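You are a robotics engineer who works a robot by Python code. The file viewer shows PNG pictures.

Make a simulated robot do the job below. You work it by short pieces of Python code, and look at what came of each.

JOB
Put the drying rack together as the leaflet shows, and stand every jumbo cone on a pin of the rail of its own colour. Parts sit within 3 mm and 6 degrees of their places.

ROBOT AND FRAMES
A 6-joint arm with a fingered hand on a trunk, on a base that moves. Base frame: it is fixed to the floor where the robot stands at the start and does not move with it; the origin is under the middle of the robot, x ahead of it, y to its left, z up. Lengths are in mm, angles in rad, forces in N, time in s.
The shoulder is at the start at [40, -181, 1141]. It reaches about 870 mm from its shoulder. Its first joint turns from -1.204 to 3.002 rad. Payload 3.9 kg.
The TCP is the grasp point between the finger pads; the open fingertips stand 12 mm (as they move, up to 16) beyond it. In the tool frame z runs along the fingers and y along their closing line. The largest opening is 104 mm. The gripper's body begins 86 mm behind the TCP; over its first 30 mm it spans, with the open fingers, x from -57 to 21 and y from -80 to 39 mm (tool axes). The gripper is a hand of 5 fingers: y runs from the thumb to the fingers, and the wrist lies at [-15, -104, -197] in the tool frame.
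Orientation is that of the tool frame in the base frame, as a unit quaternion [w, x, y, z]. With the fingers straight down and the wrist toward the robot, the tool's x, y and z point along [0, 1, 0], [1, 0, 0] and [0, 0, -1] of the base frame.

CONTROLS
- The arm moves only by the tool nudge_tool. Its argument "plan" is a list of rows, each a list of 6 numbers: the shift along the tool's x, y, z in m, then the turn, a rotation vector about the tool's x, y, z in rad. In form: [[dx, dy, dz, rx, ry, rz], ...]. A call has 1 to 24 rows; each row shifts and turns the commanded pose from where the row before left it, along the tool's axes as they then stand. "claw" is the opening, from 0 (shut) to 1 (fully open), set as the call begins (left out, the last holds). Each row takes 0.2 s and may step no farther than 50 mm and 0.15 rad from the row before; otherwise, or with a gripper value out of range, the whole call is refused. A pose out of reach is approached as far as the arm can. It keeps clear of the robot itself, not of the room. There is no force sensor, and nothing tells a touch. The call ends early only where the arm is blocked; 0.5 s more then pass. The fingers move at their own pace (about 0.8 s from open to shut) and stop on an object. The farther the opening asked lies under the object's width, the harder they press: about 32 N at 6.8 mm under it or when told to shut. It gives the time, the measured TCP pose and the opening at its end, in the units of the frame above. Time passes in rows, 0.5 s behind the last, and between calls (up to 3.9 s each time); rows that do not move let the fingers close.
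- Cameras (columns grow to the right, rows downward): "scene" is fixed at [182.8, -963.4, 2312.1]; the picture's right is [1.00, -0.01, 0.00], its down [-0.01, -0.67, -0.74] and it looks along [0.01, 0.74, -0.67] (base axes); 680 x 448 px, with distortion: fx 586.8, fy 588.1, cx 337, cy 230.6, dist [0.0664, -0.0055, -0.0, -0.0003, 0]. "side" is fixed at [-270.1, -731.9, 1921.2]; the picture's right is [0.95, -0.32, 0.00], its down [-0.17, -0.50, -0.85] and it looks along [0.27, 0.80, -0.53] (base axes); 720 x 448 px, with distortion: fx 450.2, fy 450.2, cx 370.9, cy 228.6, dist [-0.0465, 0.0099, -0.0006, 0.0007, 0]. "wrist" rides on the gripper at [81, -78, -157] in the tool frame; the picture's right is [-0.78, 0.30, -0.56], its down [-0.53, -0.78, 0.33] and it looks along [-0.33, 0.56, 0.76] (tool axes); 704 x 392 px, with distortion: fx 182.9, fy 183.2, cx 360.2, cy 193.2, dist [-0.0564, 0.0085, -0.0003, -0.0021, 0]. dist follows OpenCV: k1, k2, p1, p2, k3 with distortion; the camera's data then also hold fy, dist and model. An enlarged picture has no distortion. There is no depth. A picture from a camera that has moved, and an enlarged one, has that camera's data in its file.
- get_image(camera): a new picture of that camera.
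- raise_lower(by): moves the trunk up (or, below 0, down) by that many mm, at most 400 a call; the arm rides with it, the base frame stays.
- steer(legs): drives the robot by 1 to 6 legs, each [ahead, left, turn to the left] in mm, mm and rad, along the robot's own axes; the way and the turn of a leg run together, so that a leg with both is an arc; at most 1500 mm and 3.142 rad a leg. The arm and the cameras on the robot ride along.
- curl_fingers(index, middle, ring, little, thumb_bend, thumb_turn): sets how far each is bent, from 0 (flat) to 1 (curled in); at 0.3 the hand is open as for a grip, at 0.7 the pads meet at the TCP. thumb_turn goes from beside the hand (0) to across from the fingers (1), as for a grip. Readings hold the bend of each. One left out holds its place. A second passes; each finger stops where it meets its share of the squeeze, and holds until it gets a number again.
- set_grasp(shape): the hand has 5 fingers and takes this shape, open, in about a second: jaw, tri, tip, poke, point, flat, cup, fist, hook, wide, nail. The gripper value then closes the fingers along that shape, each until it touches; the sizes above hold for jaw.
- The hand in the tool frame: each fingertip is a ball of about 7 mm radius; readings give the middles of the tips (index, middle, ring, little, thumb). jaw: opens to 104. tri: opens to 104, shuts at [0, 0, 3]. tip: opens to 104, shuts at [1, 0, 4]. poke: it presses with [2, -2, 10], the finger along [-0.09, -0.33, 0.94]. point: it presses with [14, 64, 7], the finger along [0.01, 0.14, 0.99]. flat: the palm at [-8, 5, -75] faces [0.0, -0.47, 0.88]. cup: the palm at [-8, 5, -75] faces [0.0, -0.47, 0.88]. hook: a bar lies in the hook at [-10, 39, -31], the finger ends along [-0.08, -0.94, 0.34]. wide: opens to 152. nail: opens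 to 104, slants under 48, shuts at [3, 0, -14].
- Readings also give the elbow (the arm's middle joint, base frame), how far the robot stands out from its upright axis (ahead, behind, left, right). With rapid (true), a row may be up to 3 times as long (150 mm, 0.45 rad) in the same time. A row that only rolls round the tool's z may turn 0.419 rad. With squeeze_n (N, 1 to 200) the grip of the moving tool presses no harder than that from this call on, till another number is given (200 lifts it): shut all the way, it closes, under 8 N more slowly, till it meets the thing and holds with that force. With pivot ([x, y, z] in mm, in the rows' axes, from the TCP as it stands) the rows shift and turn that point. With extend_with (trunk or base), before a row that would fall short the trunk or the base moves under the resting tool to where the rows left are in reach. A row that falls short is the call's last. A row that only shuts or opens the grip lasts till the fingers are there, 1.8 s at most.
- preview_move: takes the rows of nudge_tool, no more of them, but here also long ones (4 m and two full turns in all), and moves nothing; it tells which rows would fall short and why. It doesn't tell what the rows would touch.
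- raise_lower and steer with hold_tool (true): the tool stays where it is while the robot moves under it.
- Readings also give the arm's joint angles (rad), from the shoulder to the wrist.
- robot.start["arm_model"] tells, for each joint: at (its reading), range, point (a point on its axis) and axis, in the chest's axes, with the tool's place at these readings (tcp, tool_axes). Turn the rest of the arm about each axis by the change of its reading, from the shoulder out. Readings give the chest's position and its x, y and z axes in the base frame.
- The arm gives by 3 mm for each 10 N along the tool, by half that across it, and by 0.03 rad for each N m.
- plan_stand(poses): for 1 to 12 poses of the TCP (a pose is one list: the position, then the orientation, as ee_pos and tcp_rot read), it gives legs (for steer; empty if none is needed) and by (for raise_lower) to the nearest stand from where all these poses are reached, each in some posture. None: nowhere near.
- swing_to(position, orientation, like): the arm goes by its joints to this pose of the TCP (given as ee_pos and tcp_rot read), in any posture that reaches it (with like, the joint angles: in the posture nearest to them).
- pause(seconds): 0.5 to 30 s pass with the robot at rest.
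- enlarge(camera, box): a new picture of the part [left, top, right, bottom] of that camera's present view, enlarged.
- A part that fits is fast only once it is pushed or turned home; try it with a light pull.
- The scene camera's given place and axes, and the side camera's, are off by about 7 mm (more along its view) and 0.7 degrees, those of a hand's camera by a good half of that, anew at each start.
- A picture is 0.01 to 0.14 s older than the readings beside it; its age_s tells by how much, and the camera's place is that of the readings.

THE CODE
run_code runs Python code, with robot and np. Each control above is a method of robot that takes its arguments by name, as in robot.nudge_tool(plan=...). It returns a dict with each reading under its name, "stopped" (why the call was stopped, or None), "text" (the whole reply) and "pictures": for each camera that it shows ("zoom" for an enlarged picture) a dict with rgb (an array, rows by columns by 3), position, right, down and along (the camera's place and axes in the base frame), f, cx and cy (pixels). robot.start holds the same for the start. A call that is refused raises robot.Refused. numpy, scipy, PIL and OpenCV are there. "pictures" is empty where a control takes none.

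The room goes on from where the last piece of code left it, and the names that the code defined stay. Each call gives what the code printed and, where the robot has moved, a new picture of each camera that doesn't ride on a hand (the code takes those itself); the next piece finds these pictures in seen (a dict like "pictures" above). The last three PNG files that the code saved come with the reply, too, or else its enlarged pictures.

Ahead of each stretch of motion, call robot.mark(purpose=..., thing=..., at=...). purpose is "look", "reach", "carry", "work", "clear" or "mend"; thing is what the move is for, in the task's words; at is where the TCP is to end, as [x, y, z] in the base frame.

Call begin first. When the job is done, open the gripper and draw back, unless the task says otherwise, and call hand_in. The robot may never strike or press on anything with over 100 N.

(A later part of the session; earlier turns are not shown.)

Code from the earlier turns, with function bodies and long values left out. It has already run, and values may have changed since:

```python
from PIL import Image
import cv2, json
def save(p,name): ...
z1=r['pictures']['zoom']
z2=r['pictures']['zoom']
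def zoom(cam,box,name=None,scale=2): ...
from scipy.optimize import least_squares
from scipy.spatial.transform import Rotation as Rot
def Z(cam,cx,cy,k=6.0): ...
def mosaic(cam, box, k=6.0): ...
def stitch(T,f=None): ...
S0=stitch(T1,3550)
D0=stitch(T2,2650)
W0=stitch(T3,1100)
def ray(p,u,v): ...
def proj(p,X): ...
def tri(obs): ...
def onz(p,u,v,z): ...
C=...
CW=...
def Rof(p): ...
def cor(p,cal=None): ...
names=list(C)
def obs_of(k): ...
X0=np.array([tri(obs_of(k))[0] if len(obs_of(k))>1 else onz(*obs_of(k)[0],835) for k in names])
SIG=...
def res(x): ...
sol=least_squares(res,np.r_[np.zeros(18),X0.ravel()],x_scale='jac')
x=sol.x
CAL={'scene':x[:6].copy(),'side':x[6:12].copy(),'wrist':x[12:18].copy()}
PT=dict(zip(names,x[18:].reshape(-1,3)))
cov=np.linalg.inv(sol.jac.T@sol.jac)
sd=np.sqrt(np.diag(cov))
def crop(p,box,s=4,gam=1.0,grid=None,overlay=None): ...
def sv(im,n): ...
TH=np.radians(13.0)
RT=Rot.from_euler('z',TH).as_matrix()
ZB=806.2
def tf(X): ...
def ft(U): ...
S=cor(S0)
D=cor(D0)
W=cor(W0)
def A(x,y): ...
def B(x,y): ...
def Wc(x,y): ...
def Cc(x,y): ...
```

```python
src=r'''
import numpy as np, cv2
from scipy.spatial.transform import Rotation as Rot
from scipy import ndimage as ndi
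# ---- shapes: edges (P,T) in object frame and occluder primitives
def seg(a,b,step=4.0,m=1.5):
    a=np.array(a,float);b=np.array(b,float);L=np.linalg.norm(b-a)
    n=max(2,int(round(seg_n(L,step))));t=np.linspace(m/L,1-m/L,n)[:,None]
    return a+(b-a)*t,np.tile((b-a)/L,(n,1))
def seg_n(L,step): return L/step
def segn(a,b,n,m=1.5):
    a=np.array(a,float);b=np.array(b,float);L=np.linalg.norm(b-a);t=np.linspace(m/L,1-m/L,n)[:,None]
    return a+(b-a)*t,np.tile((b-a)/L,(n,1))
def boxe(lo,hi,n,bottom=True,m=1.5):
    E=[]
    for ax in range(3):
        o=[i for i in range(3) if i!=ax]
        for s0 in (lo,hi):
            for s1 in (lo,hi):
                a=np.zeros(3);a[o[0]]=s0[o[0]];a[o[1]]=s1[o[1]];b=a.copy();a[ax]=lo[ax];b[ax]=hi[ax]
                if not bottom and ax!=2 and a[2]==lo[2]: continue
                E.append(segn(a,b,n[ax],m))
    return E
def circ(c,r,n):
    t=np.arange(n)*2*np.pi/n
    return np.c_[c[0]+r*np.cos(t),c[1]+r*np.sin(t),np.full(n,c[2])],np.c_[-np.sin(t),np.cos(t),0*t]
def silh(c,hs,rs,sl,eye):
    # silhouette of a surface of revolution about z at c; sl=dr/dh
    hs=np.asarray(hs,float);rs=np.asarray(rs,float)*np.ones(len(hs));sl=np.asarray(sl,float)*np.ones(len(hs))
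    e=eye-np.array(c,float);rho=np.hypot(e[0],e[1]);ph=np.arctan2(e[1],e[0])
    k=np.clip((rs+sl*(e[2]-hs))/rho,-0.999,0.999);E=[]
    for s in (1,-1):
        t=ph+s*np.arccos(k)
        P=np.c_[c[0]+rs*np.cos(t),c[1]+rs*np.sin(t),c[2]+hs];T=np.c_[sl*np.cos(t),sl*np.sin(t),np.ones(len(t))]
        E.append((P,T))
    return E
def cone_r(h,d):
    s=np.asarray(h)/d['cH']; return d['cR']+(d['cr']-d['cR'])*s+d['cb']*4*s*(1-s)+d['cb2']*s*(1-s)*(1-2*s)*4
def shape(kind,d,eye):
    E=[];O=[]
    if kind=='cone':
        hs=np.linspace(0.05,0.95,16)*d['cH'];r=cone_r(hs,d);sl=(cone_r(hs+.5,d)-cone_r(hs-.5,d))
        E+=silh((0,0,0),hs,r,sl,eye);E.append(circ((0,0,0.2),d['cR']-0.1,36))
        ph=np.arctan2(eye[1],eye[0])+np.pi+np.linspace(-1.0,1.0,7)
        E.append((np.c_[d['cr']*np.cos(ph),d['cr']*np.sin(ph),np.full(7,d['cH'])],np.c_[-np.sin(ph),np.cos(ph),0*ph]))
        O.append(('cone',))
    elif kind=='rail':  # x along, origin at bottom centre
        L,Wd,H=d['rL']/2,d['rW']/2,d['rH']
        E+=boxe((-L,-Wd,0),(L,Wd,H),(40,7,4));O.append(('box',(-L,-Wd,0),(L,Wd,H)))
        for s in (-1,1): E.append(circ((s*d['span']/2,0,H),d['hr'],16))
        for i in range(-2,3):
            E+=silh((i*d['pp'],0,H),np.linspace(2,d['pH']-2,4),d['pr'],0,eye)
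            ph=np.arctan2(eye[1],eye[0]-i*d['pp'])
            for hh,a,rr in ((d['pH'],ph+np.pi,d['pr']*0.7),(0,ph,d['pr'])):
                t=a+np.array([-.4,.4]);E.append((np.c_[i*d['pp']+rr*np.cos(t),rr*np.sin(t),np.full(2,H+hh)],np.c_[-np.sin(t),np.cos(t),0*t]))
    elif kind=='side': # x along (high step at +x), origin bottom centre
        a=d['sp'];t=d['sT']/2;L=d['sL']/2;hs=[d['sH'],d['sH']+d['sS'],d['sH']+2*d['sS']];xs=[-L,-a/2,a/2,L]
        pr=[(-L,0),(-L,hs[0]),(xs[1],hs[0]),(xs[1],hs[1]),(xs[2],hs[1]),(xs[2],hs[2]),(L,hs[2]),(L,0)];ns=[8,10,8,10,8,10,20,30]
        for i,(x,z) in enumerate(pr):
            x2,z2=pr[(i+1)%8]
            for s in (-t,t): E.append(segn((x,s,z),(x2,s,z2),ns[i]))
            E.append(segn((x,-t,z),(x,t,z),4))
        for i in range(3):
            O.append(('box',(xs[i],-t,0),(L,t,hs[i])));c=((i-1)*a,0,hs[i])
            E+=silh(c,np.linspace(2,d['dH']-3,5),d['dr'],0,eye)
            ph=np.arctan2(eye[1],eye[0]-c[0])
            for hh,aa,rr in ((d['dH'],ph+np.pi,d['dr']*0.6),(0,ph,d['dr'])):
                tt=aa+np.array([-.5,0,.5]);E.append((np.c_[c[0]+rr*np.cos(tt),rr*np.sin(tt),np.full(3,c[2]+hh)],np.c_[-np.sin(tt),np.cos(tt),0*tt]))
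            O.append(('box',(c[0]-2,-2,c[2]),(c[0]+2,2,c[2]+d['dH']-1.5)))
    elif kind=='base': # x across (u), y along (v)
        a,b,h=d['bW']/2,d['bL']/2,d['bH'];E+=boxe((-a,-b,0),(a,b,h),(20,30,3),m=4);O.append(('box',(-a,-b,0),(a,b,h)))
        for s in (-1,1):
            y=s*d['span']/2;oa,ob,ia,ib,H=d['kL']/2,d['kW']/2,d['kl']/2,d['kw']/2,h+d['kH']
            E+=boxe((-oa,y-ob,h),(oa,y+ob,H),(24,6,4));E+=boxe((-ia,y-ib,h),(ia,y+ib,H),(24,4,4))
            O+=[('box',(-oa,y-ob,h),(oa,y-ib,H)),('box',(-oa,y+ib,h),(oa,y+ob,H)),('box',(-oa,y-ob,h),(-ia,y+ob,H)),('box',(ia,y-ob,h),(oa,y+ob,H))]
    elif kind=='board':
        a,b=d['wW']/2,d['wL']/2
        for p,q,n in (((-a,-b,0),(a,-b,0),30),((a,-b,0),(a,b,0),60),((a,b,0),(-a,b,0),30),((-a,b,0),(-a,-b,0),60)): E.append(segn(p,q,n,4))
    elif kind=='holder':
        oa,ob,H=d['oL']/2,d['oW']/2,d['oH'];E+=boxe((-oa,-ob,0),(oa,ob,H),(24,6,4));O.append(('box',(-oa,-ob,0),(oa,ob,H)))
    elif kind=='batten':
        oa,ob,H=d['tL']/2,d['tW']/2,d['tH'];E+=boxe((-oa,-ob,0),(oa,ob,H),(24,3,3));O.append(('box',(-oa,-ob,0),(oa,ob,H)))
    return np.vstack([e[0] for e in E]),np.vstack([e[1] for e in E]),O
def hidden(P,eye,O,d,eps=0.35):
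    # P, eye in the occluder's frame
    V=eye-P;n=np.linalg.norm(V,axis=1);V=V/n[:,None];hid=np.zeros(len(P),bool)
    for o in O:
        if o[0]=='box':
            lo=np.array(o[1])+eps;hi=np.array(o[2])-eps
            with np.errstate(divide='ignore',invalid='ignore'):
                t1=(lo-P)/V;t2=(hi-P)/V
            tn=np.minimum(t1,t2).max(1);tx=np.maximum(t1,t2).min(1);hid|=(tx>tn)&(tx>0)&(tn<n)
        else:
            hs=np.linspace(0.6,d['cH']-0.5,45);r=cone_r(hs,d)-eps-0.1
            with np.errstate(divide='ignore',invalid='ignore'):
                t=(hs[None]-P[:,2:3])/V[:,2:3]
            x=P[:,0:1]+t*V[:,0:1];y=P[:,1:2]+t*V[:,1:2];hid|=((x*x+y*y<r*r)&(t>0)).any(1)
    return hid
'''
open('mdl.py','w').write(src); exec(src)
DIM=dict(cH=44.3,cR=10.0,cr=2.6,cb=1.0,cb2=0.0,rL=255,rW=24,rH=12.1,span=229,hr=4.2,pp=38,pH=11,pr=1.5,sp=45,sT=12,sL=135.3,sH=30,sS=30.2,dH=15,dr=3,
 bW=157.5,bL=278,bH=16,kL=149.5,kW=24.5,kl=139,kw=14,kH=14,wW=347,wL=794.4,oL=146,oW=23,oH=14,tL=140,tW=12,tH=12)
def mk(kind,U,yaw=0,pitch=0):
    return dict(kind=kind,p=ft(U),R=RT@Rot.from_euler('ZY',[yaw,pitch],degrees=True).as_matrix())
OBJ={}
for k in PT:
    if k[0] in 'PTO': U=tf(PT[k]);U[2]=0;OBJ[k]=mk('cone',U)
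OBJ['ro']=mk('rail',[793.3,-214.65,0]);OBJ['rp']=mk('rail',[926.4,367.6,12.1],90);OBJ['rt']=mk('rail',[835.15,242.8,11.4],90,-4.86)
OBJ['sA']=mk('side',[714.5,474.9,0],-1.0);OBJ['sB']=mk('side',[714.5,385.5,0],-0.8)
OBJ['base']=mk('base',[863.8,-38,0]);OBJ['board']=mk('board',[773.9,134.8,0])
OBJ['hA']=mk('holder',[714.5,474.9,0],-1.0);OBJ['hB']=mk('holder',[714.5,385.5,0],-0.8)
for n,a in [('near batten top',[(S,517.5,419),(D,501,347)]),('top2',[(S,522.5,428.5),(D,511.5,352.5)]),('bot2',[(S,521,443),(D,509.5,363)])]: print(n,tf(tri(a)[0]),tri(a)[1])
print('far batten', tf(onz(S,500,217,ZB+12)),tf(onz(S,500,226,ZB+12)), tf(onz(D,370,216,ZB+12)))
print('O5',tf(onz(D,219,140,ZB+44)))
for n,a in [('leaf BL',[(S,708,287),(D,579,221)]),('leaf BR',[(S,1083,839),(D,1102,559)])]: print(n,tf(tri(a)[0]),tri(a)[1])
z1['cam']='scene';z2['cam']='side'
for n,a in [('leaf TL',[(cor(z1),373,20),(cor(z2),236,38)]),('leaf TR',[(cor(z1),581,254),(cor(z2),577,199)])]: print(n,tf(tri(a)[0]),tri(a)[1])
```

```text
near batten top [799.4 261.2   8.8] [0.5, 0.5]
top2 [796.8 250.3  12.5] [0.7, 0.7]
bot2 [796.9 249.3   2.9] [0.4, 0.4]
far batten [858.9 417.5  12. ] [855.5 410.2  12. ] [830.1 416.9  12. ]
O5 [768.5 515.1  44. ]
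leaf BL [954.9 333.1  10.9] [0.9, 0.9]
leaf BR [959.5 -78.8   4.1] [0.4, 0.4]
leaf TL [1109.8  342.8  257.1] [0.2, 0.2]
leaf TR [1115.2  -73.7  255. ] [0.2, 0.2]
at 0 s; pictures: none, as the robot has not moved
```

```python
src2=r'''
import copy
from scipy.optimize import least_squares
def prep(p):
    if 'lab' not in p:
        g=(p['rgb'].astype(np.float32)/255.)**0.6*255
        p['lab']=np.ascontiguousarray(cv2.GaussianBlur(g,(0,0),0.6)); p['ok']=cv2.erode((p['rgb'].sum(2)>0).astype(np.uint8),np.ones((9,9),np.uint8),borderValue=0)
    return p
def samples(o,d,eye):
    e=(eye-o['p'])@o['R'];P,T,O=shape(o['kind'],d,e);return P@o['R'].T+o['p'],T@o['R'].T,O
def caps_hidden(P,eye,caps):
    hid=np.zeros(len(P),bool);V=eye-P;n=np.linalg.norm(V,axis=1);V=V/n[:,None]
    for c,r in caps:
        w=c-P;t=np.clip((w*V).sum(1),0,n);hid|=(np.linalg.norm(w-V*t[:,None],axis=1)<r)&(t>0)
    return hid
def match(p,q,names,objs,d,rng,thr=3.0):
    prep(p);eye=q['position'];M={};occ={k:shape(o['kind'],d,(eye-o['p'])@o['R'])[2] for k,o in objs.items()}
    H,W=p['ok'].shape
    for k in names:
        P,T,_=samples(objs[k],d,eye);zc=(P-eye)@q['along'];uv=proj(q,P);t=proj(q,P+T*0.3)-uv;tl=np.linalg.norm(t,axis=1);t=t/np.maximum(tl,1e-9)[:,None];nrm=np.c_[-t[:,1],t[:,0]]
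        ok=(zc>20)&(uv[:,0]>2)&(uv[:,0]<W-3)&(uv[:,1]>2)&(uv[:,1]<H-3)
        if not ok.any(): continue
        ok[ok]=p['ok'][uv[ok,1].astype(int),uv[ok,0].astype(int)]>0
        for k2,o2 in objs.items():
            if occ[k2] and ok.any() and np.linalg.norm(o2['p']-objs[k]['p'])<420:
                ok[ok]=~hidden((P[ok]-o2['p'])@o2['R'],(eye-o2['p'])@o2['R'],occ[k2],d)
        if p.get('caps') and ok.any(): ok[ok]=~caps_hidden(P[ok],eye,p['caps'])
        if p.get('mask') is not None and ok.any(): ok[ok]=p['mask'][uv[ok,1].astype(int),uv[ok,0].astype(int)]>0
        idx=np.where(ok)[0]
        if not len(idx): continue
        sc=float(np.median(q['f']/zc[idx]));rp=max(2.0,rng*sc) # rng in mm
        s=np.arange(-rp-1.5,rp+1.51,0.5);prof=0
        for a in (-1.5,0,1.5):
            xy=(uv[idx,None]+nrm[idx,None]*s[None,:,None]+t[idx,None]*a).astype(np.float32)
            prof=prof+cv2.remap(p['lab'],xy[...,0],xy[...,1],cv2.INTER_CUBIC)/3
        g=np.linalg.norm(prof[:,2:]-prof[:,:-2],axis=2);s2=s[1:-1]
        pk=np.zeros_like(g,bool);pk[:,1:-1]=(g[:,1:-1]>=g[:,2:])&(g[:,1:-1]>g[:,:-2])
        score=np.where(pk,g*np.exp(-0.5*(s2/(rp*0.8))**2)[None],0);j=score.argmax(1);ii=np.arange(len(idx));good=(score[ii,j]>0)&(g[ii,j]>thr)
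        j=np.clip(j,1,len(s2)-2);den=g[ii,j-1]-2*g[ii,j]+g[ii,j+1];off=s2[j]+0.25*(g[ii,j-1]-g[ii,j+1])/np.where(np.abs(den)>1e-6,den,-1)
        tgt=uv[idx]+nrm[idx]*off[:,None]
        if good.any(): M[k]=(idx[good],tgt[good],nrm[idx][good],np.clip(g[ii,j][good]/12,0.3,1)/np.hypot(0.35,0.12*sc),sc,len(idx))
    return M
def corp(p,cal,dp=None):
    c=cal[p['cam']]+(dp if dp is not None else p.get('dp',0))
    R=Rof(p);q={k:p[k] for k in ('f','cx','cy','cam')};q['position']=np.array(p['position'],float)+R@c[:3]
    q['right'],q['down'],q['along']=(R@Rot.from_rotvec(c[3:]).as_matrix()).T;return q
def moved(o,x):
    n=dict(o);n['p']=o['p']+RT@x[:3];n['R']=Rot.from_rotvec(RT@x[3:]).as_matrix()@o['R'];return n
def show(p,objs,names=None,box=None,s=2,gam=0.75,d=None,pad=25):
    d=d or DIM;q=corp(p,CAL);eye=q['position'];ov=[];occ={k:shape(o['kind'],d,(eye-o['p'])@o['R'])[2] for k,o in objs.items()}
    for k in names or objs:
        P,T,_=samples(objs[k],d,eye);ok=(P-eye)@q['along']>20
        for k2,o2 in objs.items():
            if occ[k2] and ok.any(): ok[ok]=~hidden((P[ok]-o2['p'])@o2['R'],(eye-o2['p'])@o2['R'],occ[k2],d)
        ov.append((proj(q,P[ok]),(255,255,0)))
    H,W=p['rgb'].shape[:2]
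    if box is None:
        a=np.vstack([o[0] for o in ov]);box=[max(0,a[:,0].min()-pad),max(0,a[:,1].min()-pad),min(W,a[:,0].max()+pad),min(H,a[:,1].max()+pad)]
    return crop(p,box,s,gam,None,ov)
def desc(o):
    R=RT.T@o['R'];return np.r_[tf(o['p']),Rot.from_matrix(R).as_euler('ZYX',degrees=True)].round(2).tolist()
def gfit(views,objs,free,dims=(),cams=(),dps=None,rngs=(1.5,1.0,0.7),zfree=False,verbose=True,calprior=None,extra=None):
    # views: list of (pic, names or None[, override objs]); free: name -> list of dof idx ; dps: {view idx: sigma6}
    global ZB
    dps=dps or {}
    for rng in rngs:
        keys=[('o',k,i) for k in free for i in free[k]]+[('d',k,0) for k in dims]+[('c',k,i) for k in cams for i in range(6)]+[('p',k,i) for k in dps for i in range(6)]+([('z',0,0)] if zfree else [])
        def vobjs(v,ob): return {k:ob[k] for k in (v[2] if len(v)>2 else ob)}
        Ms=[match(v[0],corp(v[0],CAL),v[1] or list(vobjs(v,objs)),vobjs(v,objs),DIM,rng) for v in views]
        blocks=[(vi,k) for vi,M in enumerate(Ms) for k in M]
        def state(x):
            d=dict(DIM);cal={k:v.copy() for k,v in CAL.items()};ox={};dp={k:np.zeros(6)+views[k][0].get('dp',0) for k in dps};dz=0
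            for (t,k,i),v in zip(keys,x):
                if t=='o': ox.setdefault(k,np.zeros(6))[i]+=v
                elif t=='d': d[k]+=v
                elif t=='c': cal[k][i]+=v
                elif t=='p': dp[k][i]+=v
                else: dz=v
            ob={k:(moved(o,ox[k]) if k in ox and ox[k].any() else o) for k,o in objs.items()}
            if dz: ob={k:dict(o,p=o['p']+[0,0,dz]) for k,o in ob.items()}
            return d,cal,ob,dp,dz
        def rb(b,st):
            d,cal,ob,dp,dz=st;vi,k=b;q=corp(views[vi][0],cal,dp.get(vi));idx,tgt,nrm,w,sc,_=Ms[vi][k]
            P,_,_=samples(ob[k],d,q['position']);return ((proj(q,P[idx])-tgt)*nrm).sum(1)*w
        def pri(st):
            d,cal,ob,dp,dz=st;r=[cal[k]/SIG[k] for k in cams]+[dp[k]/np.array(dps[k]) for k in dps]
            if extra: r.append(extra(d,cal,ob,dp))
            return np.concatenate(r) if r else np.zeros(0)
        x0=np.zeros(len(keys));st=state(x0);r0=[rb(b,st) for b in blocks];off=np.cumsum([0]+[len(r) for r in r0]);p0=pri(st)
        J=np.zeros((off[-1],len(keys)));Jp=np.zeros((len(p0),len(keys)));sca=np.ones(len(keys))
        for j,(t,k,i) in enumerate(keys):
            h=1e-4 if (t in 'ocp' and i>=3) else 0.02;sca[j]=h/0.02;x=x0.copy();x[j]=h;s1=state(x);Jp[:,j]=(pri(s1)-p0)/h
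            for bi,b in enumerate(blocks):
                if (t=='o' and b[1]!=k) or (t=='c' and views[b[0]][0]['cam']!=k) or (t=='p' and b[0]!=k) or (t=='d' and k not in KD[objs[b[1]]['kind']]): continue
                J[off[bi]:off[bi+1],j]=(rb(b,s1)-r0[bi])/h
        r=np.concatenate(r0);x=x0.copy();IN=0.12
        for it in range(12):
            e=r+J@x;c=max(1.2,4.0*0.7**it);w=IN/(1+(e/c)**2)**(1 if it<6 else 1.5)
            Hh=(J.T*w)@J+Jp.T@Jp+np.diag(1/(sca*15)**2);x=-np.linalg.solve(Hh,(J.T*w)@r+Jp.T@p0)
        d,cal,ob,dp,dz=state(x);DIM.update(d);CAL.update(cal);objs.update(ob);ZB+=dz
        for k in dps: views[k][0]['dp']=dp[k]
    e=r+J@x;sd=np.sqrt(np.diag(np.linalg.inv(Hh)));SD={}
    for (t,k,i),s in zip(keys,sd): SD.setdefault((t,k),[]).append(round(float(np.degrees(s) if t in 'ocp' and i>=3 else s),2))
    if verbose:
        for k in free:
            q=[(views[b[0]][0]['cam'][:2],int((np.abs(e[off[i]:off[i+1]])<2).sum()),Ms[b[0]][k][5]) for i,b in enumerate(blocks) if b[1]==k]
            print(k,desc(objs[k]),'sd',SD.get(('o',k)),q if verbose>1 else '')
        if dims: print({k:round(float(DIM[k]),2) for k in dims})
        for k in cams: print(k,CAL[k][:3].round(2).tolist(),np.degrees(CAL[k][3:]).round(3).tolist(),SD[('c',k)])
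        for k in dps: print('dp',k,views[k][0]['dp'][:3].round(2).tolist(),np.degrees(views[k][0]['dp'][3:]).round(3).tolist())
        if zfree: print('ZB',round(ZB,2),SD[('z',0)])
        print('n',len(e),'med',np.median(np.abs(e)).round(2),'inl',(np.abs(e)<2).mean().round(2))
    return SD
KD=dict(cone=['cH','cR','cr','cb','cb2'],rail=['rL','rW','rH','span','hr','pp','pH','pr'],side=['sp','sT','sL','sH','sS','dH','dr'],base=['bW','bL','bH','span','kL','kW','kl','kw','kH'],board=['wW','wL'],holder=['oL','oW','oH'],batten=['tL','tW','tH'])
'''
open('fit.py','w').write(src2); exec(src2)
OBJ['O5']=mk('cone',[768.5,515.1,0]); OBJ['b1']=mk('batten',[867,255.5,0]); OBJ['b2']=mk('batten',[867,413.5,0])
m=np.ones(D0['rgb'].shape[:2],np.uint8); cv2.fillPoly(m,[np.array([[0,0],[60,60],[172,150],[170,200],[115,295],[0,270]])],0); cv2.fillPoly(m,[np.array([[460,730],[560,730],[600,800],[780,855],[880,900],[950,960],[950,1091],[460,1091]])],0); D0['mask']=m
cones=[k for k in OBJ if OBJ[k]['kind']=='cone']
free={k:[0,1] for k in cones}; free.update(ro=[0,1,5],rp=[0,1,2,5],rt=[0,1,2,3,5],sA=[0,1,3,5],sB=[0,1,3,5],base=[0,1,5],board=[0,1,5],hA=[0,1,5],hB=[0,1,5],b1=[0,1],b2=[0,1])
import time;t0=time.time()
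gfit([(S0,None),(D0,None),(W0,None)],OBJ,free,dims=list(DIM),cams=['scene','side','wrist'],zfree=True,rngs=(2,1.5,1,0.7,0.7));print(time.time()-t0)
sv(show(S0,OBJ,box=[20,50,800,620],s=2),'a.png');sv(show(S0,OBJ,box=[560,550,1290,1250],s=2),'b.png');sv(show(W0,OBJ,box=[480,60,1130,680],s=2),'c.png')
```

```text
P1 [856.88, 479.58, 0.0, 0.0, 0.0, 0.0] sd [2.62, 2.55] 
P2 [836.86, 400.0, 0.0, 0.0, 0.0, 0.0] sd [2.53, 2.4] 
P3 [689.71, 307.1, 0.0, 0.0, 0.0, 0.0] sd [2.24, 2.17] 
P4 [874.26, 167.95, 0.0, 0.0, 0.0, 0.0] sd [2.48, 2.1] 
P5 [641.38, -99.56, 0.0, 0.0, 0.0, 0.0] sd [2.01, 1.84] 
T1 [626.11, 383.04, 0.0, 0.0, 0.0, 0.0] sd [2.21, 2.27] 
T2 [754.04, 349.23, 0.0, 0.0, 0.0, 0.0] sd [2.36, 2.27] 
T3 [907.7, 192.63, 0.0, 0.0, 0.0, 0.0] sd [2.55, 2.15] 
T4 [628.29, -29.21, 0.0, 0.0, 0.0, 0.0] sd [2.01, 1.84] 
T5 [749.38, -121.25, 0.0, 0.0, 0.0, 0.0] sd [2.18, 1.9] 
O1 [668.01, 425.58, 0.0, 0.0, 0.0, 0.0] sd [2.29, 2.36] 
O2 [702.79, 434.27, 0.0, 0.0, 0.0, 0.0] sd [2.34, 2.39] 
O3 [636.41, 317.75, 0.0, 0.0, 0.0, 0.0] sd [2.17, 2.16] 
O4 [717.29, -25.32, 0.0, 0.0, 0.0, 0.0] sd [2.14, 1.89] 
O5 [768.17, 515.48, 0.0, 0.0, 0.0, 0.0] sd [2.55, 2.61] 
ro [792.98, -212.73, 0.0, 0.02, 0.0, 0.0] sd [2.26, 1.97, 0.09] 
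rp [926.49, 369.7, 12.38, 90.04, 0.0, 0.0] sd [2.68, 2.41, 0.29, 0.1] 
rt [835.09, 244.8, 11.62, 90.07, -5.0, -0.0] sd [2.44, 2.16, 0.24, 0.07, 0.11] 
sA [713.79, 475.29, 0.0, 0.08, -0.0, -0.3] sd [2.39, 2.5, 0.31, 0.25] 
sB [713.82, 385.82, 0.0, 0.1, -0.0, -0.17] sd [2.32, 2.33, 0.28, 0.23] 
base [862.93, -36.59, 0.0, 0.03, 0.0, 0.0] sd [2.4, 1.97, 0.1] 
board [773.28, 136.71, 0.0, 0.03, 0.0, 0.0] sd [2.28, 2.01, 0.1] 
hA [714.25, 476.76, 0.0, 0.0, 0.0, 0.0] sd [2.4, 2.49, 0.18] 
hB [714.24, 386.93, 0.0, 0.05, 0.0, 0.0] sd [2.33, 2.33, 0.17] 
b1 [868.77, 257.01, 0.0, 0.0, 0.0, 0.0] sd [6.97, 2.19] 
b2 [867.0, 416.4, 0.0, 0.0, 0.0, 0.0] sd [15.0, 2.45] 
{'cH': 44.9, 'cR': 9.76, 'cr': 2.28, 'cb': 1.23, 'cb2': -0.36, 'rL': 258.64, 'rW': 23.65, 'rH': 11.45, 'span': 228.99, 'hr': 3.87, 'pp': 39.86, 'pH': 10.96, 'pr': 1.41, 'sp': 46.02, 'sT': 10.5, 'sL': 137.18, 'sH': 30.75, 'sS': 29.59, 'dH': 15.42, 'dr': 2.99, 'bW': 156.9, 'bL': 277.11, 'bH': 16.65, 'kL': 149.52, 'kW': 24.51, 'kl': 138.5, 'kw': 13.3, 'kH': 12.85, 'wW': 347.81, 'wL': 796.01, 'oL': 149.78, 'oW': 25.27, 'oH': 12.66, 'tL': 139.11, 'tW': 9.77, 'tH': 11.0}
scene [-1.5, -3.92, 2.89] [-0.009, 0.411, 0.399] [2.5, 2.31, 4.45, 0.03, 0.08, 0.07]
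side [1.17, 0.45, -1.49] [-0.042, -0.148, -0.025] [2.4, 2.29, 3.73, 0.03, 0.08, 0.05]
wrist [0.23, 0.38, 1.79] [0.072, -0.725, 0.145] [1.92, 1.8, 2.45, 0.06, 0.05, 0.08]
ZB 807.32 [2.95]
n 6282 med 0.32 inl 0.94
11.124884605407715
at 0 s; pictures: a.png, b.png, c.png
```

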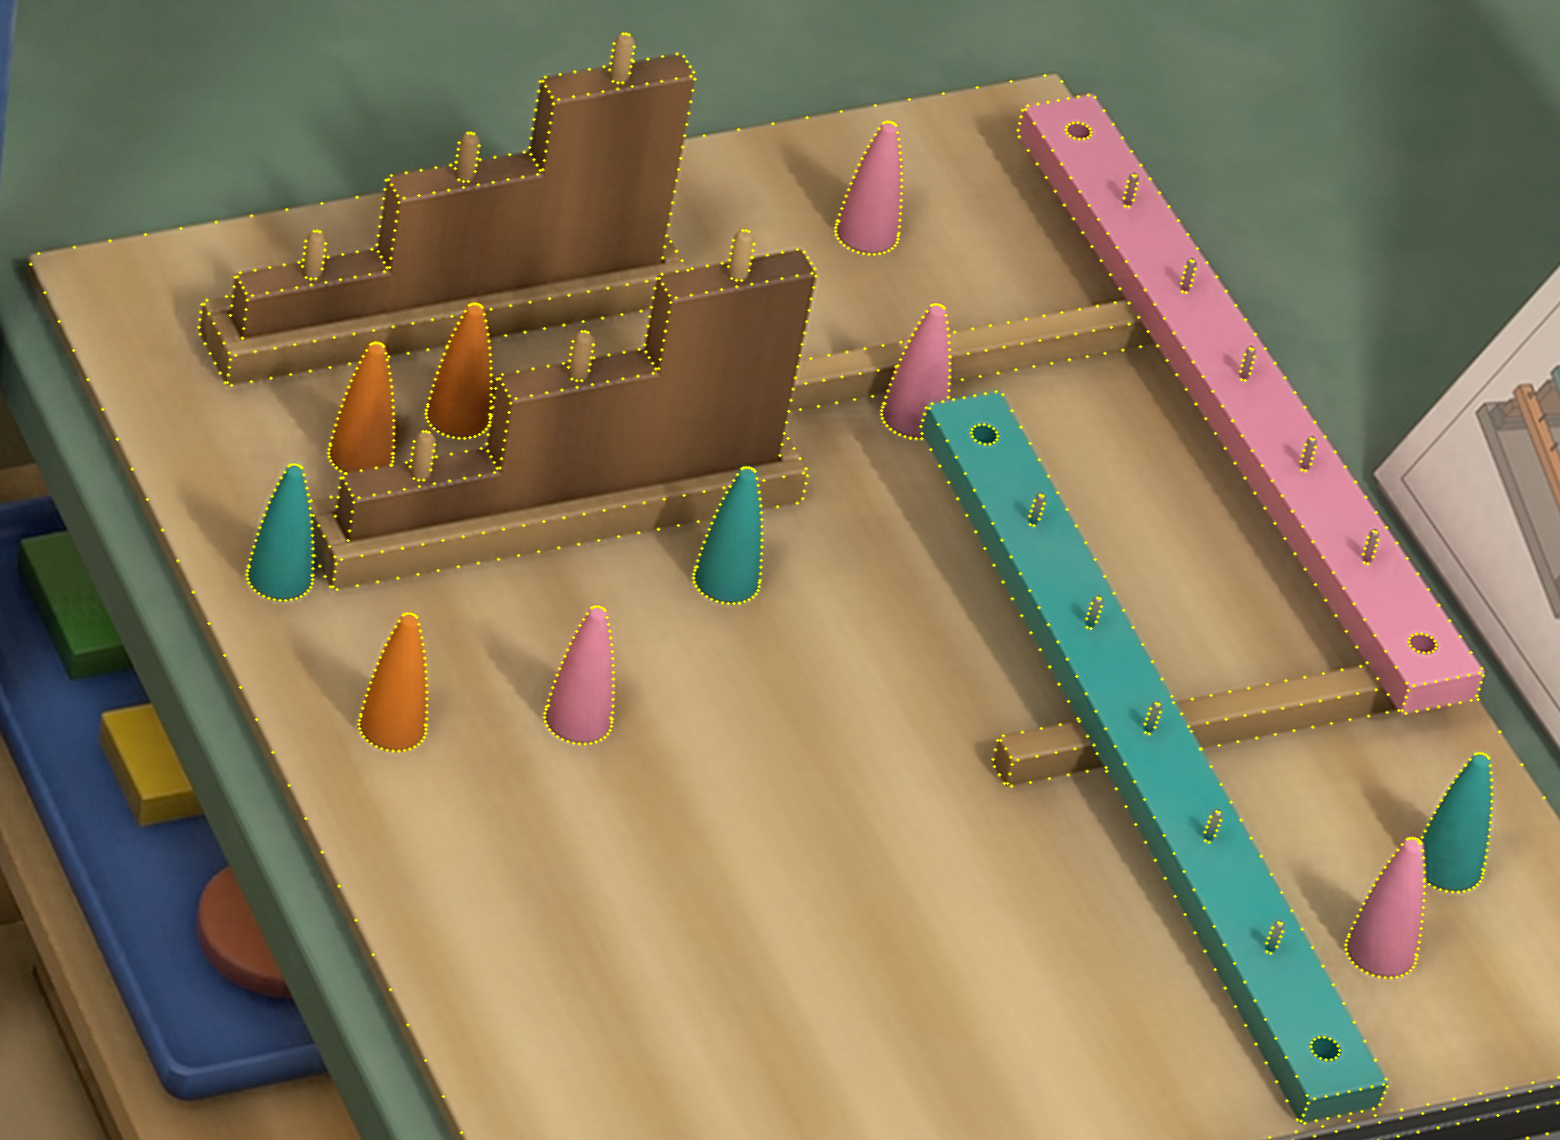

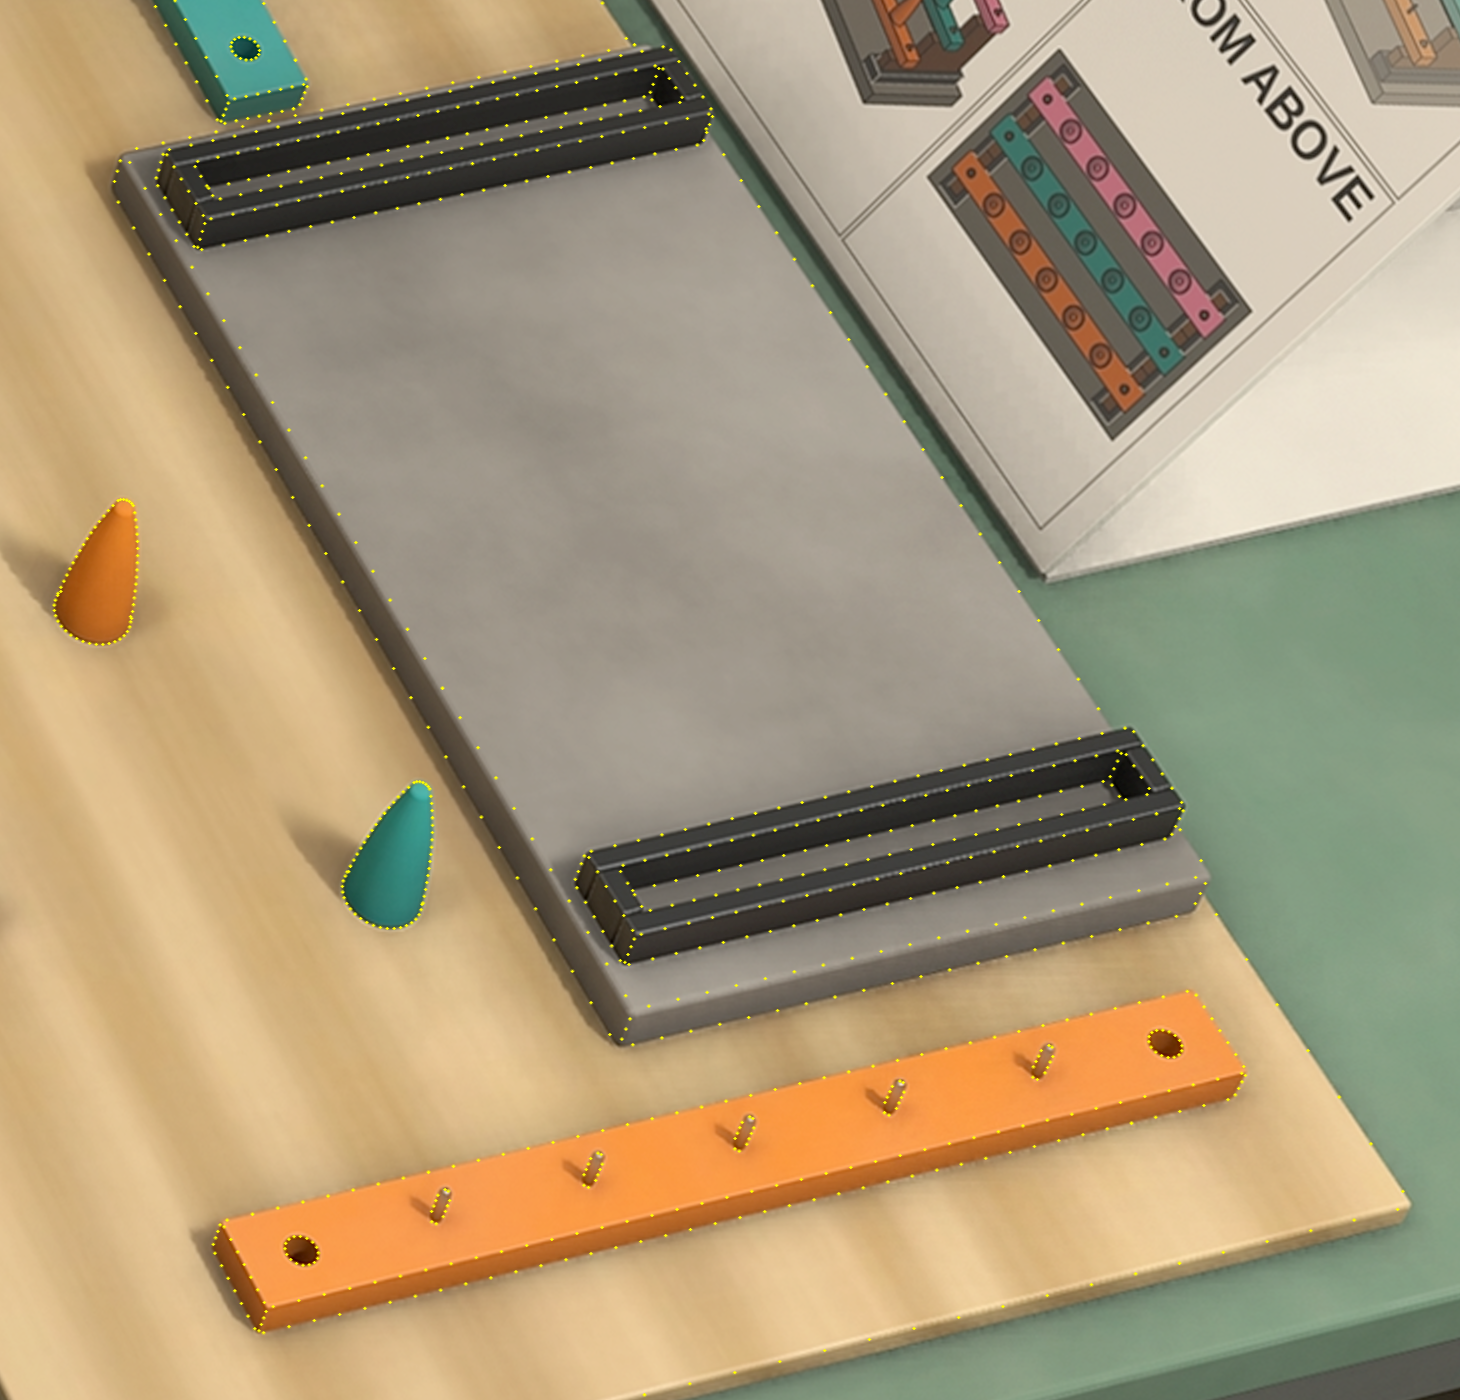

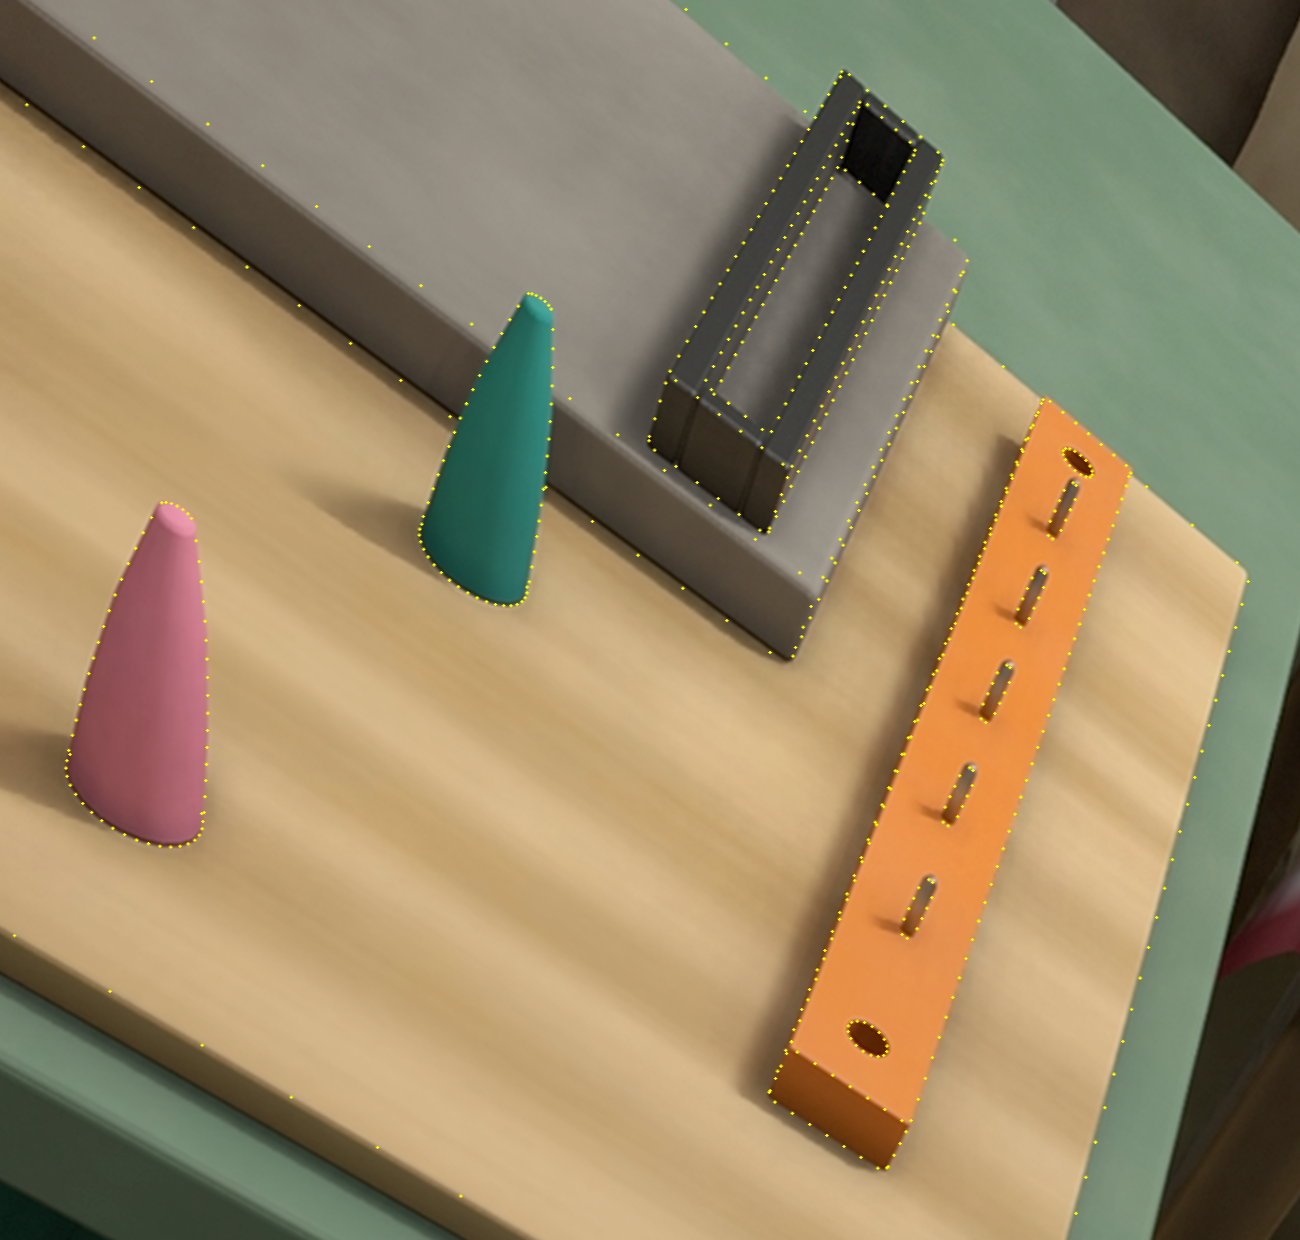

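```python
am=robot.start['arm_model']; Q0=np.array(am['at']); JP=np.array(am['point']); JA=np.array(am['axis']); JR=np.array(am['range'])
TCP0=np.array(am['tcp']); 
def orth(R): U,_,Vt=np.linalg.svd(R); return U@Vt
TR0=orth(np.array(am['tool_axes']).T); ACT=[0,1,3,4,5,6]
def fk(q,full=False):
    R=np.eye(3);t=np.zeros(3);pts=[]
    for i in ACT:
        pts.append(R@JP[i]+t)
        Ri=Rot.from_rotvec(JA[i]/np.linalg.norm(JA[i])*(q[i]-Q0[i])).as_matrix()
        t=t+R@(JP[i]-Ri@JP[i]);R=R@Ri
    return (R@TCP0+t,R@TR0,pts) if full else (R@TCP0+t,R@TR0)
def ik(p,R,q0):
    def f(x):
        q=np.zeros(7);q[ACT]=x;pp,RR=fk(q);return np.r_[pp-p,200*Rot.from_matrix(RR@R.T).as_rotvec()]
    s=least_squares(f,np.array(q0)[ACT],method='lm',max_nfev=200);q=np.zeros(7);q[ACT]=s.x
    return q,np.linalg.norm(s.fun)
def margin(q): return np.minimum(q-JR[:,0],JR[:,1]-q)[ACT]
def toolR(yaw,tilt=0,roll=0):
    # yaw 0: tool y along +u ; yaw 90: tool y along +v ; tilt>0: wrist sinks on the thumb side; roll about tool y
    R0=np.array([[0,1,0],[1,0,0],[0,0,-1.]]).T
    return RT@Rot.from_euler('z',yaw,degrees=True).as_matrix()@R0@Rot.from_euler('XY',[-tilt,roll],degrees=True).as_matrix()
def chest(u,v,hd,z=1144,pitch=0.114):
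    p=RT@[u,v,0];p[2]=z;return p,Rot.from_euler('ZY',[TH+np.radians(hd),pitch]).as_matrix()
def solve(ch,U,R,q0=None):
    cp,cR=ch;q0=np.array([0.9,0.5,0,1.5,-2.0,1.2,-2.0]) if q0 is None else q0
    return ik(cR.T@(ft(U)-cp),cR.T@R,q0)
poses={'sA':([722,475,50],90),'sAh':([722,475,110],90),'skL':([871,78,66],90),'skR':([871,-151,66],90),'rp':([926,370,22],0),'ro':([793,-213,11],90),'rack':([909,-36,150],0),'rackR':([817,-116,70],0),'P1':([857,480,25],0),'O5':([768,515,25],0),'P5':([641,-100,25],0),'T4':([628,-29,25],0),'T1':([626,383,25],0)}
np.set_printoptions(precision=2,suppress=True,linewidth=170)
for st in [(265,200,0),(265,260,0),(265,150,25),(265,100,40)]:
    print(st)
    for k,(U,y) in poses.items():
        q,e=solve(chest(*st),U,toolR(y)); print('  ',k,q[ACT],round(e,1),margin(q).min().round(2))
Sf=dict(robot.start['pictures']['scene']);Df=dict(robot.start['pictures']['side'])
S=cor(S0);D=cor(D0);W=cor(W0)
print('table corner',tf(tri([(D,1014,1081),(W,1003,884)])[0]), tf(onz(S,20,200,ZB-5)),tf(onz(S,545,1290,ZB-5)))
```

```text
(265, 200, 0)
   sA [ 0.75 -0.69  1.17 -3.08  1.66 -4.32] 0.0 -1.32
   sAh [ 0.85 -0.71  1.21 -3.07  1.77 -4.24] 0.0 -1.24
   skL [ 1.1   0.18  0.83 -2.37  1.85 -4.65] 0.0 -1.65
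   skR [ 1.47  0.52  0.06 -2.47  1.74 -5.22] 7.9 -2.22
   rp [ 1.1  -0.5   0.75 -3.65  1.18 -2.75] 0.0 -0.79
   ro [ 1.59  0.67 -0.38 -2.6   1.57 -5.52] 0.0 -2.52
   rack [ 0.99  0.34  1.44 -2.8   1.68 -3.18] 0.0 -0.18
   rackR [ 0.6   0.71  1.67 -2.44  1.49 -3.07] 0.0 -0.07
   P1 [-1.41 -2.28  0.56 -3.84 -0.72 -4.95] 0.0 -1.95
   O5 [ 0.65 -0.99  1.06 -4.24  1.2  -2.69] 0.0 -1.38
   P5 [-0.28  1.77  2.24 -2.31  0.73 -2.02] 0.0 0.28
   T4 [ 0.02  1.05  2.39 -2.43  1.38 -2.44] 0.0 0.12
   T1 [-0.2  -1.51  1.82 -4.43  0.93 -3.49] 78.2 -1.57
(265, 260, 0)
   sA [ 0.67 -0.61  1.37 -3.03  1.81 -4.37] 0.0 -1.37
   sAh [ 0.78 -0.64  1.41 -3.02  1.92 -4.29] 0.0 -1.29
   skL [ 1.12  0.28  0.76 -2.33  1.87 -4.75] 0.0 -1.74
   skR [ 1.47  0.6   0.06 -2.48  1.72 -5.3 ] 26.6 -2.3
   rp [ 0.95 -0.43  1.04 -3.58  1.28 -2.92] 0.0 -0.72
   ro [ 1.33  0.73  0.05 -2.43  1.76 -5.46] 12.4 -2.46
   rack [ 1.    0.47  1.35 -2.68  1.62 -3.24] 0.0 -0.24
   rackR [ 0.59  0.84  1.54 -2.3   1.38 -3.16] 0.0 -0.16
   P1 [ 0.84 -0.7   1.07 -3.88  1.27 -2.81] 0.0 -1.02
   O5 [-0.84 -2.2   1.17 -6.34  0.38 -2.15] 0.0 -3.47
   P5 [-0.31  1.79  2.08 -2.18  0.71 -2.2 ] 28.4 0.43
   T4 [-0.49  2.28  2.37 -2.73  0.63 -1.18] 0.0 0.14
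   T1 [-0.26 -1.38  2.14 -3.92  1.09 -3.9 ] 70.5 -1.06
(265, 150, 25)
   sA [ 0.78 -0.31  1.37 -2.85  1.68 -4.04] 0.0 -1.04
   sAh [ 0.89 -0.32  1.4  -2.84  1.79 -3.97] 0.0 -0.97
   skL [ 0.73  0.71  1.25 -1.9   1.73 -4.33] 0.0 -1.33
   skR [-0.76  1.91  1.05 -0.13  1.2  -5.21] 0.0 -2.21
   rp [ 0.94 -0.15  1.17 -3.54  1.43 -2.69] 0.0 -0.68
   ro [-0.34  1.48  1.02 -0.74  1.35 -5.11] 7.2 -2.1
   rack [ 0.6   1.11  1.69 -2.29  1.54 -2.67] 0.0 0.34
   rackR [-0.08  1.68  1.81 -2.02  1.06 -2.26] 48.3 0.71
   P1 [ 1.   -0.4   1.01 -3.78  1.4  -2.52] 0.0 -0.92
   O5 [ 0.81 -0.62  1.23 -4.03  1.45 -2.55] 0.0 -1.16
   P5 [-0.79  2.29  2.66 -2.78  1.44 -0.65] 62.9 -0.15
   T4 [-0.69  2.37  2.71 -2.79  1.26 -0.58] 16.3 -0.19
   T1 [-0.22 -1.49  2.09 -4.4   0.76 -3.29] 24.7 -1.54
(265, 100, 40)
   sA [ 0.81 -0.07  1.4  -2.72  1.62 -3.86] 0.0 -0.86
   sAh [ 0.91 -0.07  1.43 -2.72  1.75 -3.8 ] 0.0 -0.8
   skL [-0.5   1.84  1.53 -0.46  0.72 -4.62] 0.0 -1.62
   skR [-0.21  1.48  0.82 -0.76  1.52 -4.93] 36.0 -1.93
   rp [ 0.91  0.09  1.25 -3.45  1.52 -2.56] 0.0 -0.59
   ro [-0.68  1.45  0.72 -0.37  1.56 -5.3 ] 63.5 -2.3
   rack [ 0.19  1.65  1.68 -1.97  1.33 -2.27] 35.0 0.68
   rackR [-0.18  1.74  1.96 -2.2   1.42 -1.81] 108.2 0.56
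   P1 [ 1.02 -0.17  1.06 -3.7   1.49 -2.42] 0.0 -0.84
   O5 [ 0.9  -0.38  1.22 -3.9   1.57 -2.41] 0.0 -1.04
   P5 [-1.2   2.41  2.8  -2.87  1.84 -0.09] 58.8 -0.28
   T4 [-0.94  2.46  2.81 -2.8   1.55 -0.15] 16.2 -0.3
   T1 [ 0.09 -1.04  2.14 -4.37  1.2  -2.94] 0.0 -1.5
table corner [ 588.47 -280.1   -10.43] [586.75 522.27  -5.  ] [ 583.8  -240.31   -5.  ]
at 0 s; pictures: none, as the robot has not moved
```

```python
def ikb(p,R,q0):
    def f(x):
        q=np.zeros(7);q[ACT]=x;pp,RR=fk(q);return np.r_[pp-p,200*Rot.from_matrix(RR@R.T).as_rotvec()]
    lo,hi=JR[ACT,0],JR[ACT,1]
    s=least_squares(f,np.clip(np.array(q0)[ACT],lo+1e-3,hi-1e-3),bounds=(lo,hi),max_nfev=40);q=np.zeros(7);q[ACT]=s.x
    return q,np.linalg.norm(s.fun)
QF=np.array([0.9,0.3,0,1.3,0.3,-1.5,-0.3])
def solve(ch,U,R,q0=QF):
    cp,cR=ch;return ikb(cR.T@(ft(U)-cp),cR.T@R,q0)
poses={'sA':([722,475,50],90),'sAh':([722,475,110],90),'skL':([871,78,66],90),'skR':([871,-151,66],90),'rp':([926,370,22],0),'ro':([793,-213,11],90),'ro-':([793,-213,11],-90),'rack':([909,-36,150],0),'rackR':([817,-116,70],0),'P1':([857,480,25],45),'O5':([768,515,25],60),'P5':([641,-100,25],0),'T4':([628,-29,25],0),'T1':([626,383,25],45)}
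for st in [(260,200,0),(260,230,10),(260,180,20),(260,130,30),(260,200,20,1080,0.2)]:
    print(st)
    for k,(U,y) in poses.items():
        q,e=solve(chest(*st),U,toolR(y)); print('  ',k,q[ACT],round(e,1),margin(q).min().round(2))
def quat(R): x=Rot.from_matrix(R).as_quat(); return [float(x[3]),float(x[0]),float(x[1]),float(x[2])]
r=robot.plan_stand(poses=[list(map(float,ft(U)))+quat(toolR(y)) for k,(U,y) in poses.items() if k not in('ro-','sAh')]); print(r['text'])
```

```text
(260, 200, 0)
   sA [ 1.46 -0.4   0.03  1.03 -1.42 -1.41] 143.3 0.0
   sAh [ 1.58 -0.4   0.03  1.05 -1.51 -1.3 ] 149.5 0.0
   skL [ 1.08  0.    1.13  0.72 -1.98 -1.23] 0.0 0.02
   skR [ 1.46  0.37  0.33  0.71 -1.86 -1.79] 5.7 0.15
   rp [ 1.47 -0.4   0.03  0.14 -0.83  0.23] 106.6 0.0
   ro [ 1.02  0.56  0.88  1.02 -2.01 -1.68] 1.5 0.0
   ro- [ 0.71  0.2   1.37 -0.5  -1.86  1.29] 0.0 0.14
   rack [ 1.    0.03  1.49  0.03 -1.73 -0.  ] 0.0 0.27
   rackR [ 0.6   0.35  1.87  0.35 -1.69  0.1 ] 0.0 0.31
   P1 [ 1.45 -0.4   0.03  0.87 -0.91 -0.89] 131.2 0.0
   O5 [ 1.4  -0.4   0.03  1.06 -1.1  -1.17] 164.5 0.0
   P5 [-0.24  1.01  2.48  0.5  -1.28  0.77] 0.0 0.03
   T4 [ 0.07  0.02  2.51  0.02 -1.83  0.02] 2.9 0.0
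   T1 [ 0.29 -0.4   1.96  0.69 -1.83 -0.57] 178.7 0.0
(260, 230, 10)
   sA [ 0.88 -0.4   1.26  0.63 -1.85 -0.92] 88.7 0.0
   sAh [ 0.97 -0.4   1.32  0.69 -1.95 -0.79] 92.3 0.0
   skL [ 0.94  0.32  1.35  0.99 -2.   -1.1 ] 0.0 0.01
   skR [ 1.35  0.63  0.45  0.84 -1.95 -1.78] 0.0 0.06
   rp [ 1.07 -0.4   0.78 -0.4  -1.23  0.46] 36.3 0.0
   ro [ 0.84  0.87  0.93  1.3  -1.96 -1.67] 0.0 0.05
   ro- [ 0.51  0.56  1.53 -0.14 -1.95  1.46] 0.0 0.06
   rack [ 0.87  0.41  1.67  0.31 -1.78  0.16] 0.0 0.23
   rackR [ 0.21  1.03  2.    0.78 -1.32  0.55] 0.0 0.51
   P1 [ 1.21 -0.4   0.58  0.25 -1.21 -0.37] 67.9 0.0
   O5 [ 1.04 -0.4   0.86  0.5  -1.45 -0.63] 109.6 0.0
   P5 [-0.42  1.08  2.5   0.24 -1.44  1.03] 61.6 0.02
   T4 [-0.55  1.22  2.51  0.23 -1.19  1.22] 37.4 0.0
   T1 [ 0.27 -0.4   2.14  0.44 -1.89 -0.47] 125.3 0.0
(260, 180, 20)
   sA [ 0.87 -0.4   1.32  0.47 -1.8  -0.83] 60.4 0.0
   sAh [ 0.97 -0.4   1.37  0.51 -1.91 -0.72] 63.5 0.0
   skL [ 0.78  0.52  1.56  1.16 -1.91 -0.91] 0.0 0.1
   skR [ 0.79  0.95  1.14  1.44 -1.9  -1.35] 0.0 0.11
   rp [ 0.97 -0.4   0.92 -0.62 -1.27  0.6 ] 0.0 0.0
   ro [ 0.18  1.32  1.29  1.96 -1.52 -1.51] 0.0 0.49
   ro- [ 0.13  0.93  1.84  0.35 -2.01  1.93] 9.4 0.0
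   rack [ 0.69  0.65  1.86  0.46 -1.79  0.42] 0.0 0.21
   rackR [-0.07  1.38  2.09  0.8  -1.22  0.98] 33.2 0.42
   P1 [ 1.06 -0.4   0.86 -0.   -1.25 -0.2 ] 35.5 0.0
   O5 [ 0.99 -0.4   0.99  0.3  -1.43 -0.47] 79.1 0.0
   P5 [-0.66  1.    2.51 -0.09 -1.42  1.24] 74.3 0.0
   T4 [-0.12  0.23  2.51 -0.19 -1.83  0.4 ] 59.9 0.0
   T1 [ 0.33 -0.4   2.1   0.31 -1.85 -0.36] 117.4 0.0
(260, 130, 30)
   sA [ 0.86 -0.4   1.38  0.28 -1.74 -0.74] 28.8 0.0
   sAh [ 0.96 -0.4   1.41  0.31 -1.86 -0.66] 31.4 0.0
   skL [ 0.6   0.76  1.72  1.33 -1.71 -0.74] 0.0 0.29
   skR [ 0.13  1.47  1.37  2.1  -1.38 -1.31] 0.0 0.63
   rp [ 0.98 -0.28  0.94 -0.6  -1.32  0.7 ] 0.0 0.12
   ro [-0.49  1.72  1.13  2.71 -1.29 -1.84] 30.1 0.16
   ro- [-0.26  1.4   1.99  0.89 -1.88  2.52] 14.8 0.13
   rack [ 0.39  1.08  2.03  0.73 -1.63  0.84] 0.0 0.38
   rackR [-0.09  1.32  2.17  0.66 -1.52  1.16] 69.9 0.34
   P1 [ 0.99 -0.39  0.97 -0.24 -1.23 -0.03] 0.0 0.01
   O5 [ 0.96 -0.4   1.06  0.07 -1.38 -0.32] 43.9 0.0
   P5 [-1.06  1.01  2.51 -0.54 -1.32  1.7 ] 78.9 0.0
   T4 [-0.15  0.02  2.51 -0.49 -1.82  0.35] 69.0 0.0
   T1 [ 0.39 -0.4   2.03  0.14 -1.81 -0.25] 103.9 0.0
(260, 200, 20, 1080, 0.2)
   sA [ 1.02 -0.4   1.47  0.49 -1.97 -0.71] 56.1 0.0
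   sAh [ 1.14 -0.4   1.46  0.53 -2.01 -0.61] 57.2 0.0
   skL [ 0.98  0.6   1.58  1.27 -2.   -0.81] 0.0 0.01
   skR [ 1.01  1.    1.13  1.46 -2.01 -1.3 ] 3.9 0.0
   rp [ 1.1  -0.39  1.08 -0.58 -1.44  0.5 ] 0.0 0.01
   ro [ 0.28  1.46  1.26  2.09 -1.58 -1.51] 0.0 0.42
   ro- [ 0.16  1.26  1.93  0.73 -2.01  2.12] 4.6 0.0
   rack [ 0.95  0.7   1.82  0.53 -1.92  0.38] 0.0 0.09
   rackR [ 0.25  1.43  2.04  1.03 -1.4   0.84] 45.7 0.47
   P1 [ 1.17 -0.4   1.05 -0.   -1.47 -0.19] 33.1 0.0
   O5 [ 1.11 -0.4   1.19  0.29 -1.64 -0.39] 77.4 0.0
   P5 [ 0.02  0.79  2.51  0.17 -2.01  0.78] 108.8 0.0
   T4 [ 0.23  0.03  2.51 -0.53 -2.01  0.05] 89.6 0.0
   T1 [ 0.5  -0.4   2.24  0.31 -2.01 -0.27] 113.7 0.0
legs: None
by: None
at 0 s; pictures: scene, side
```

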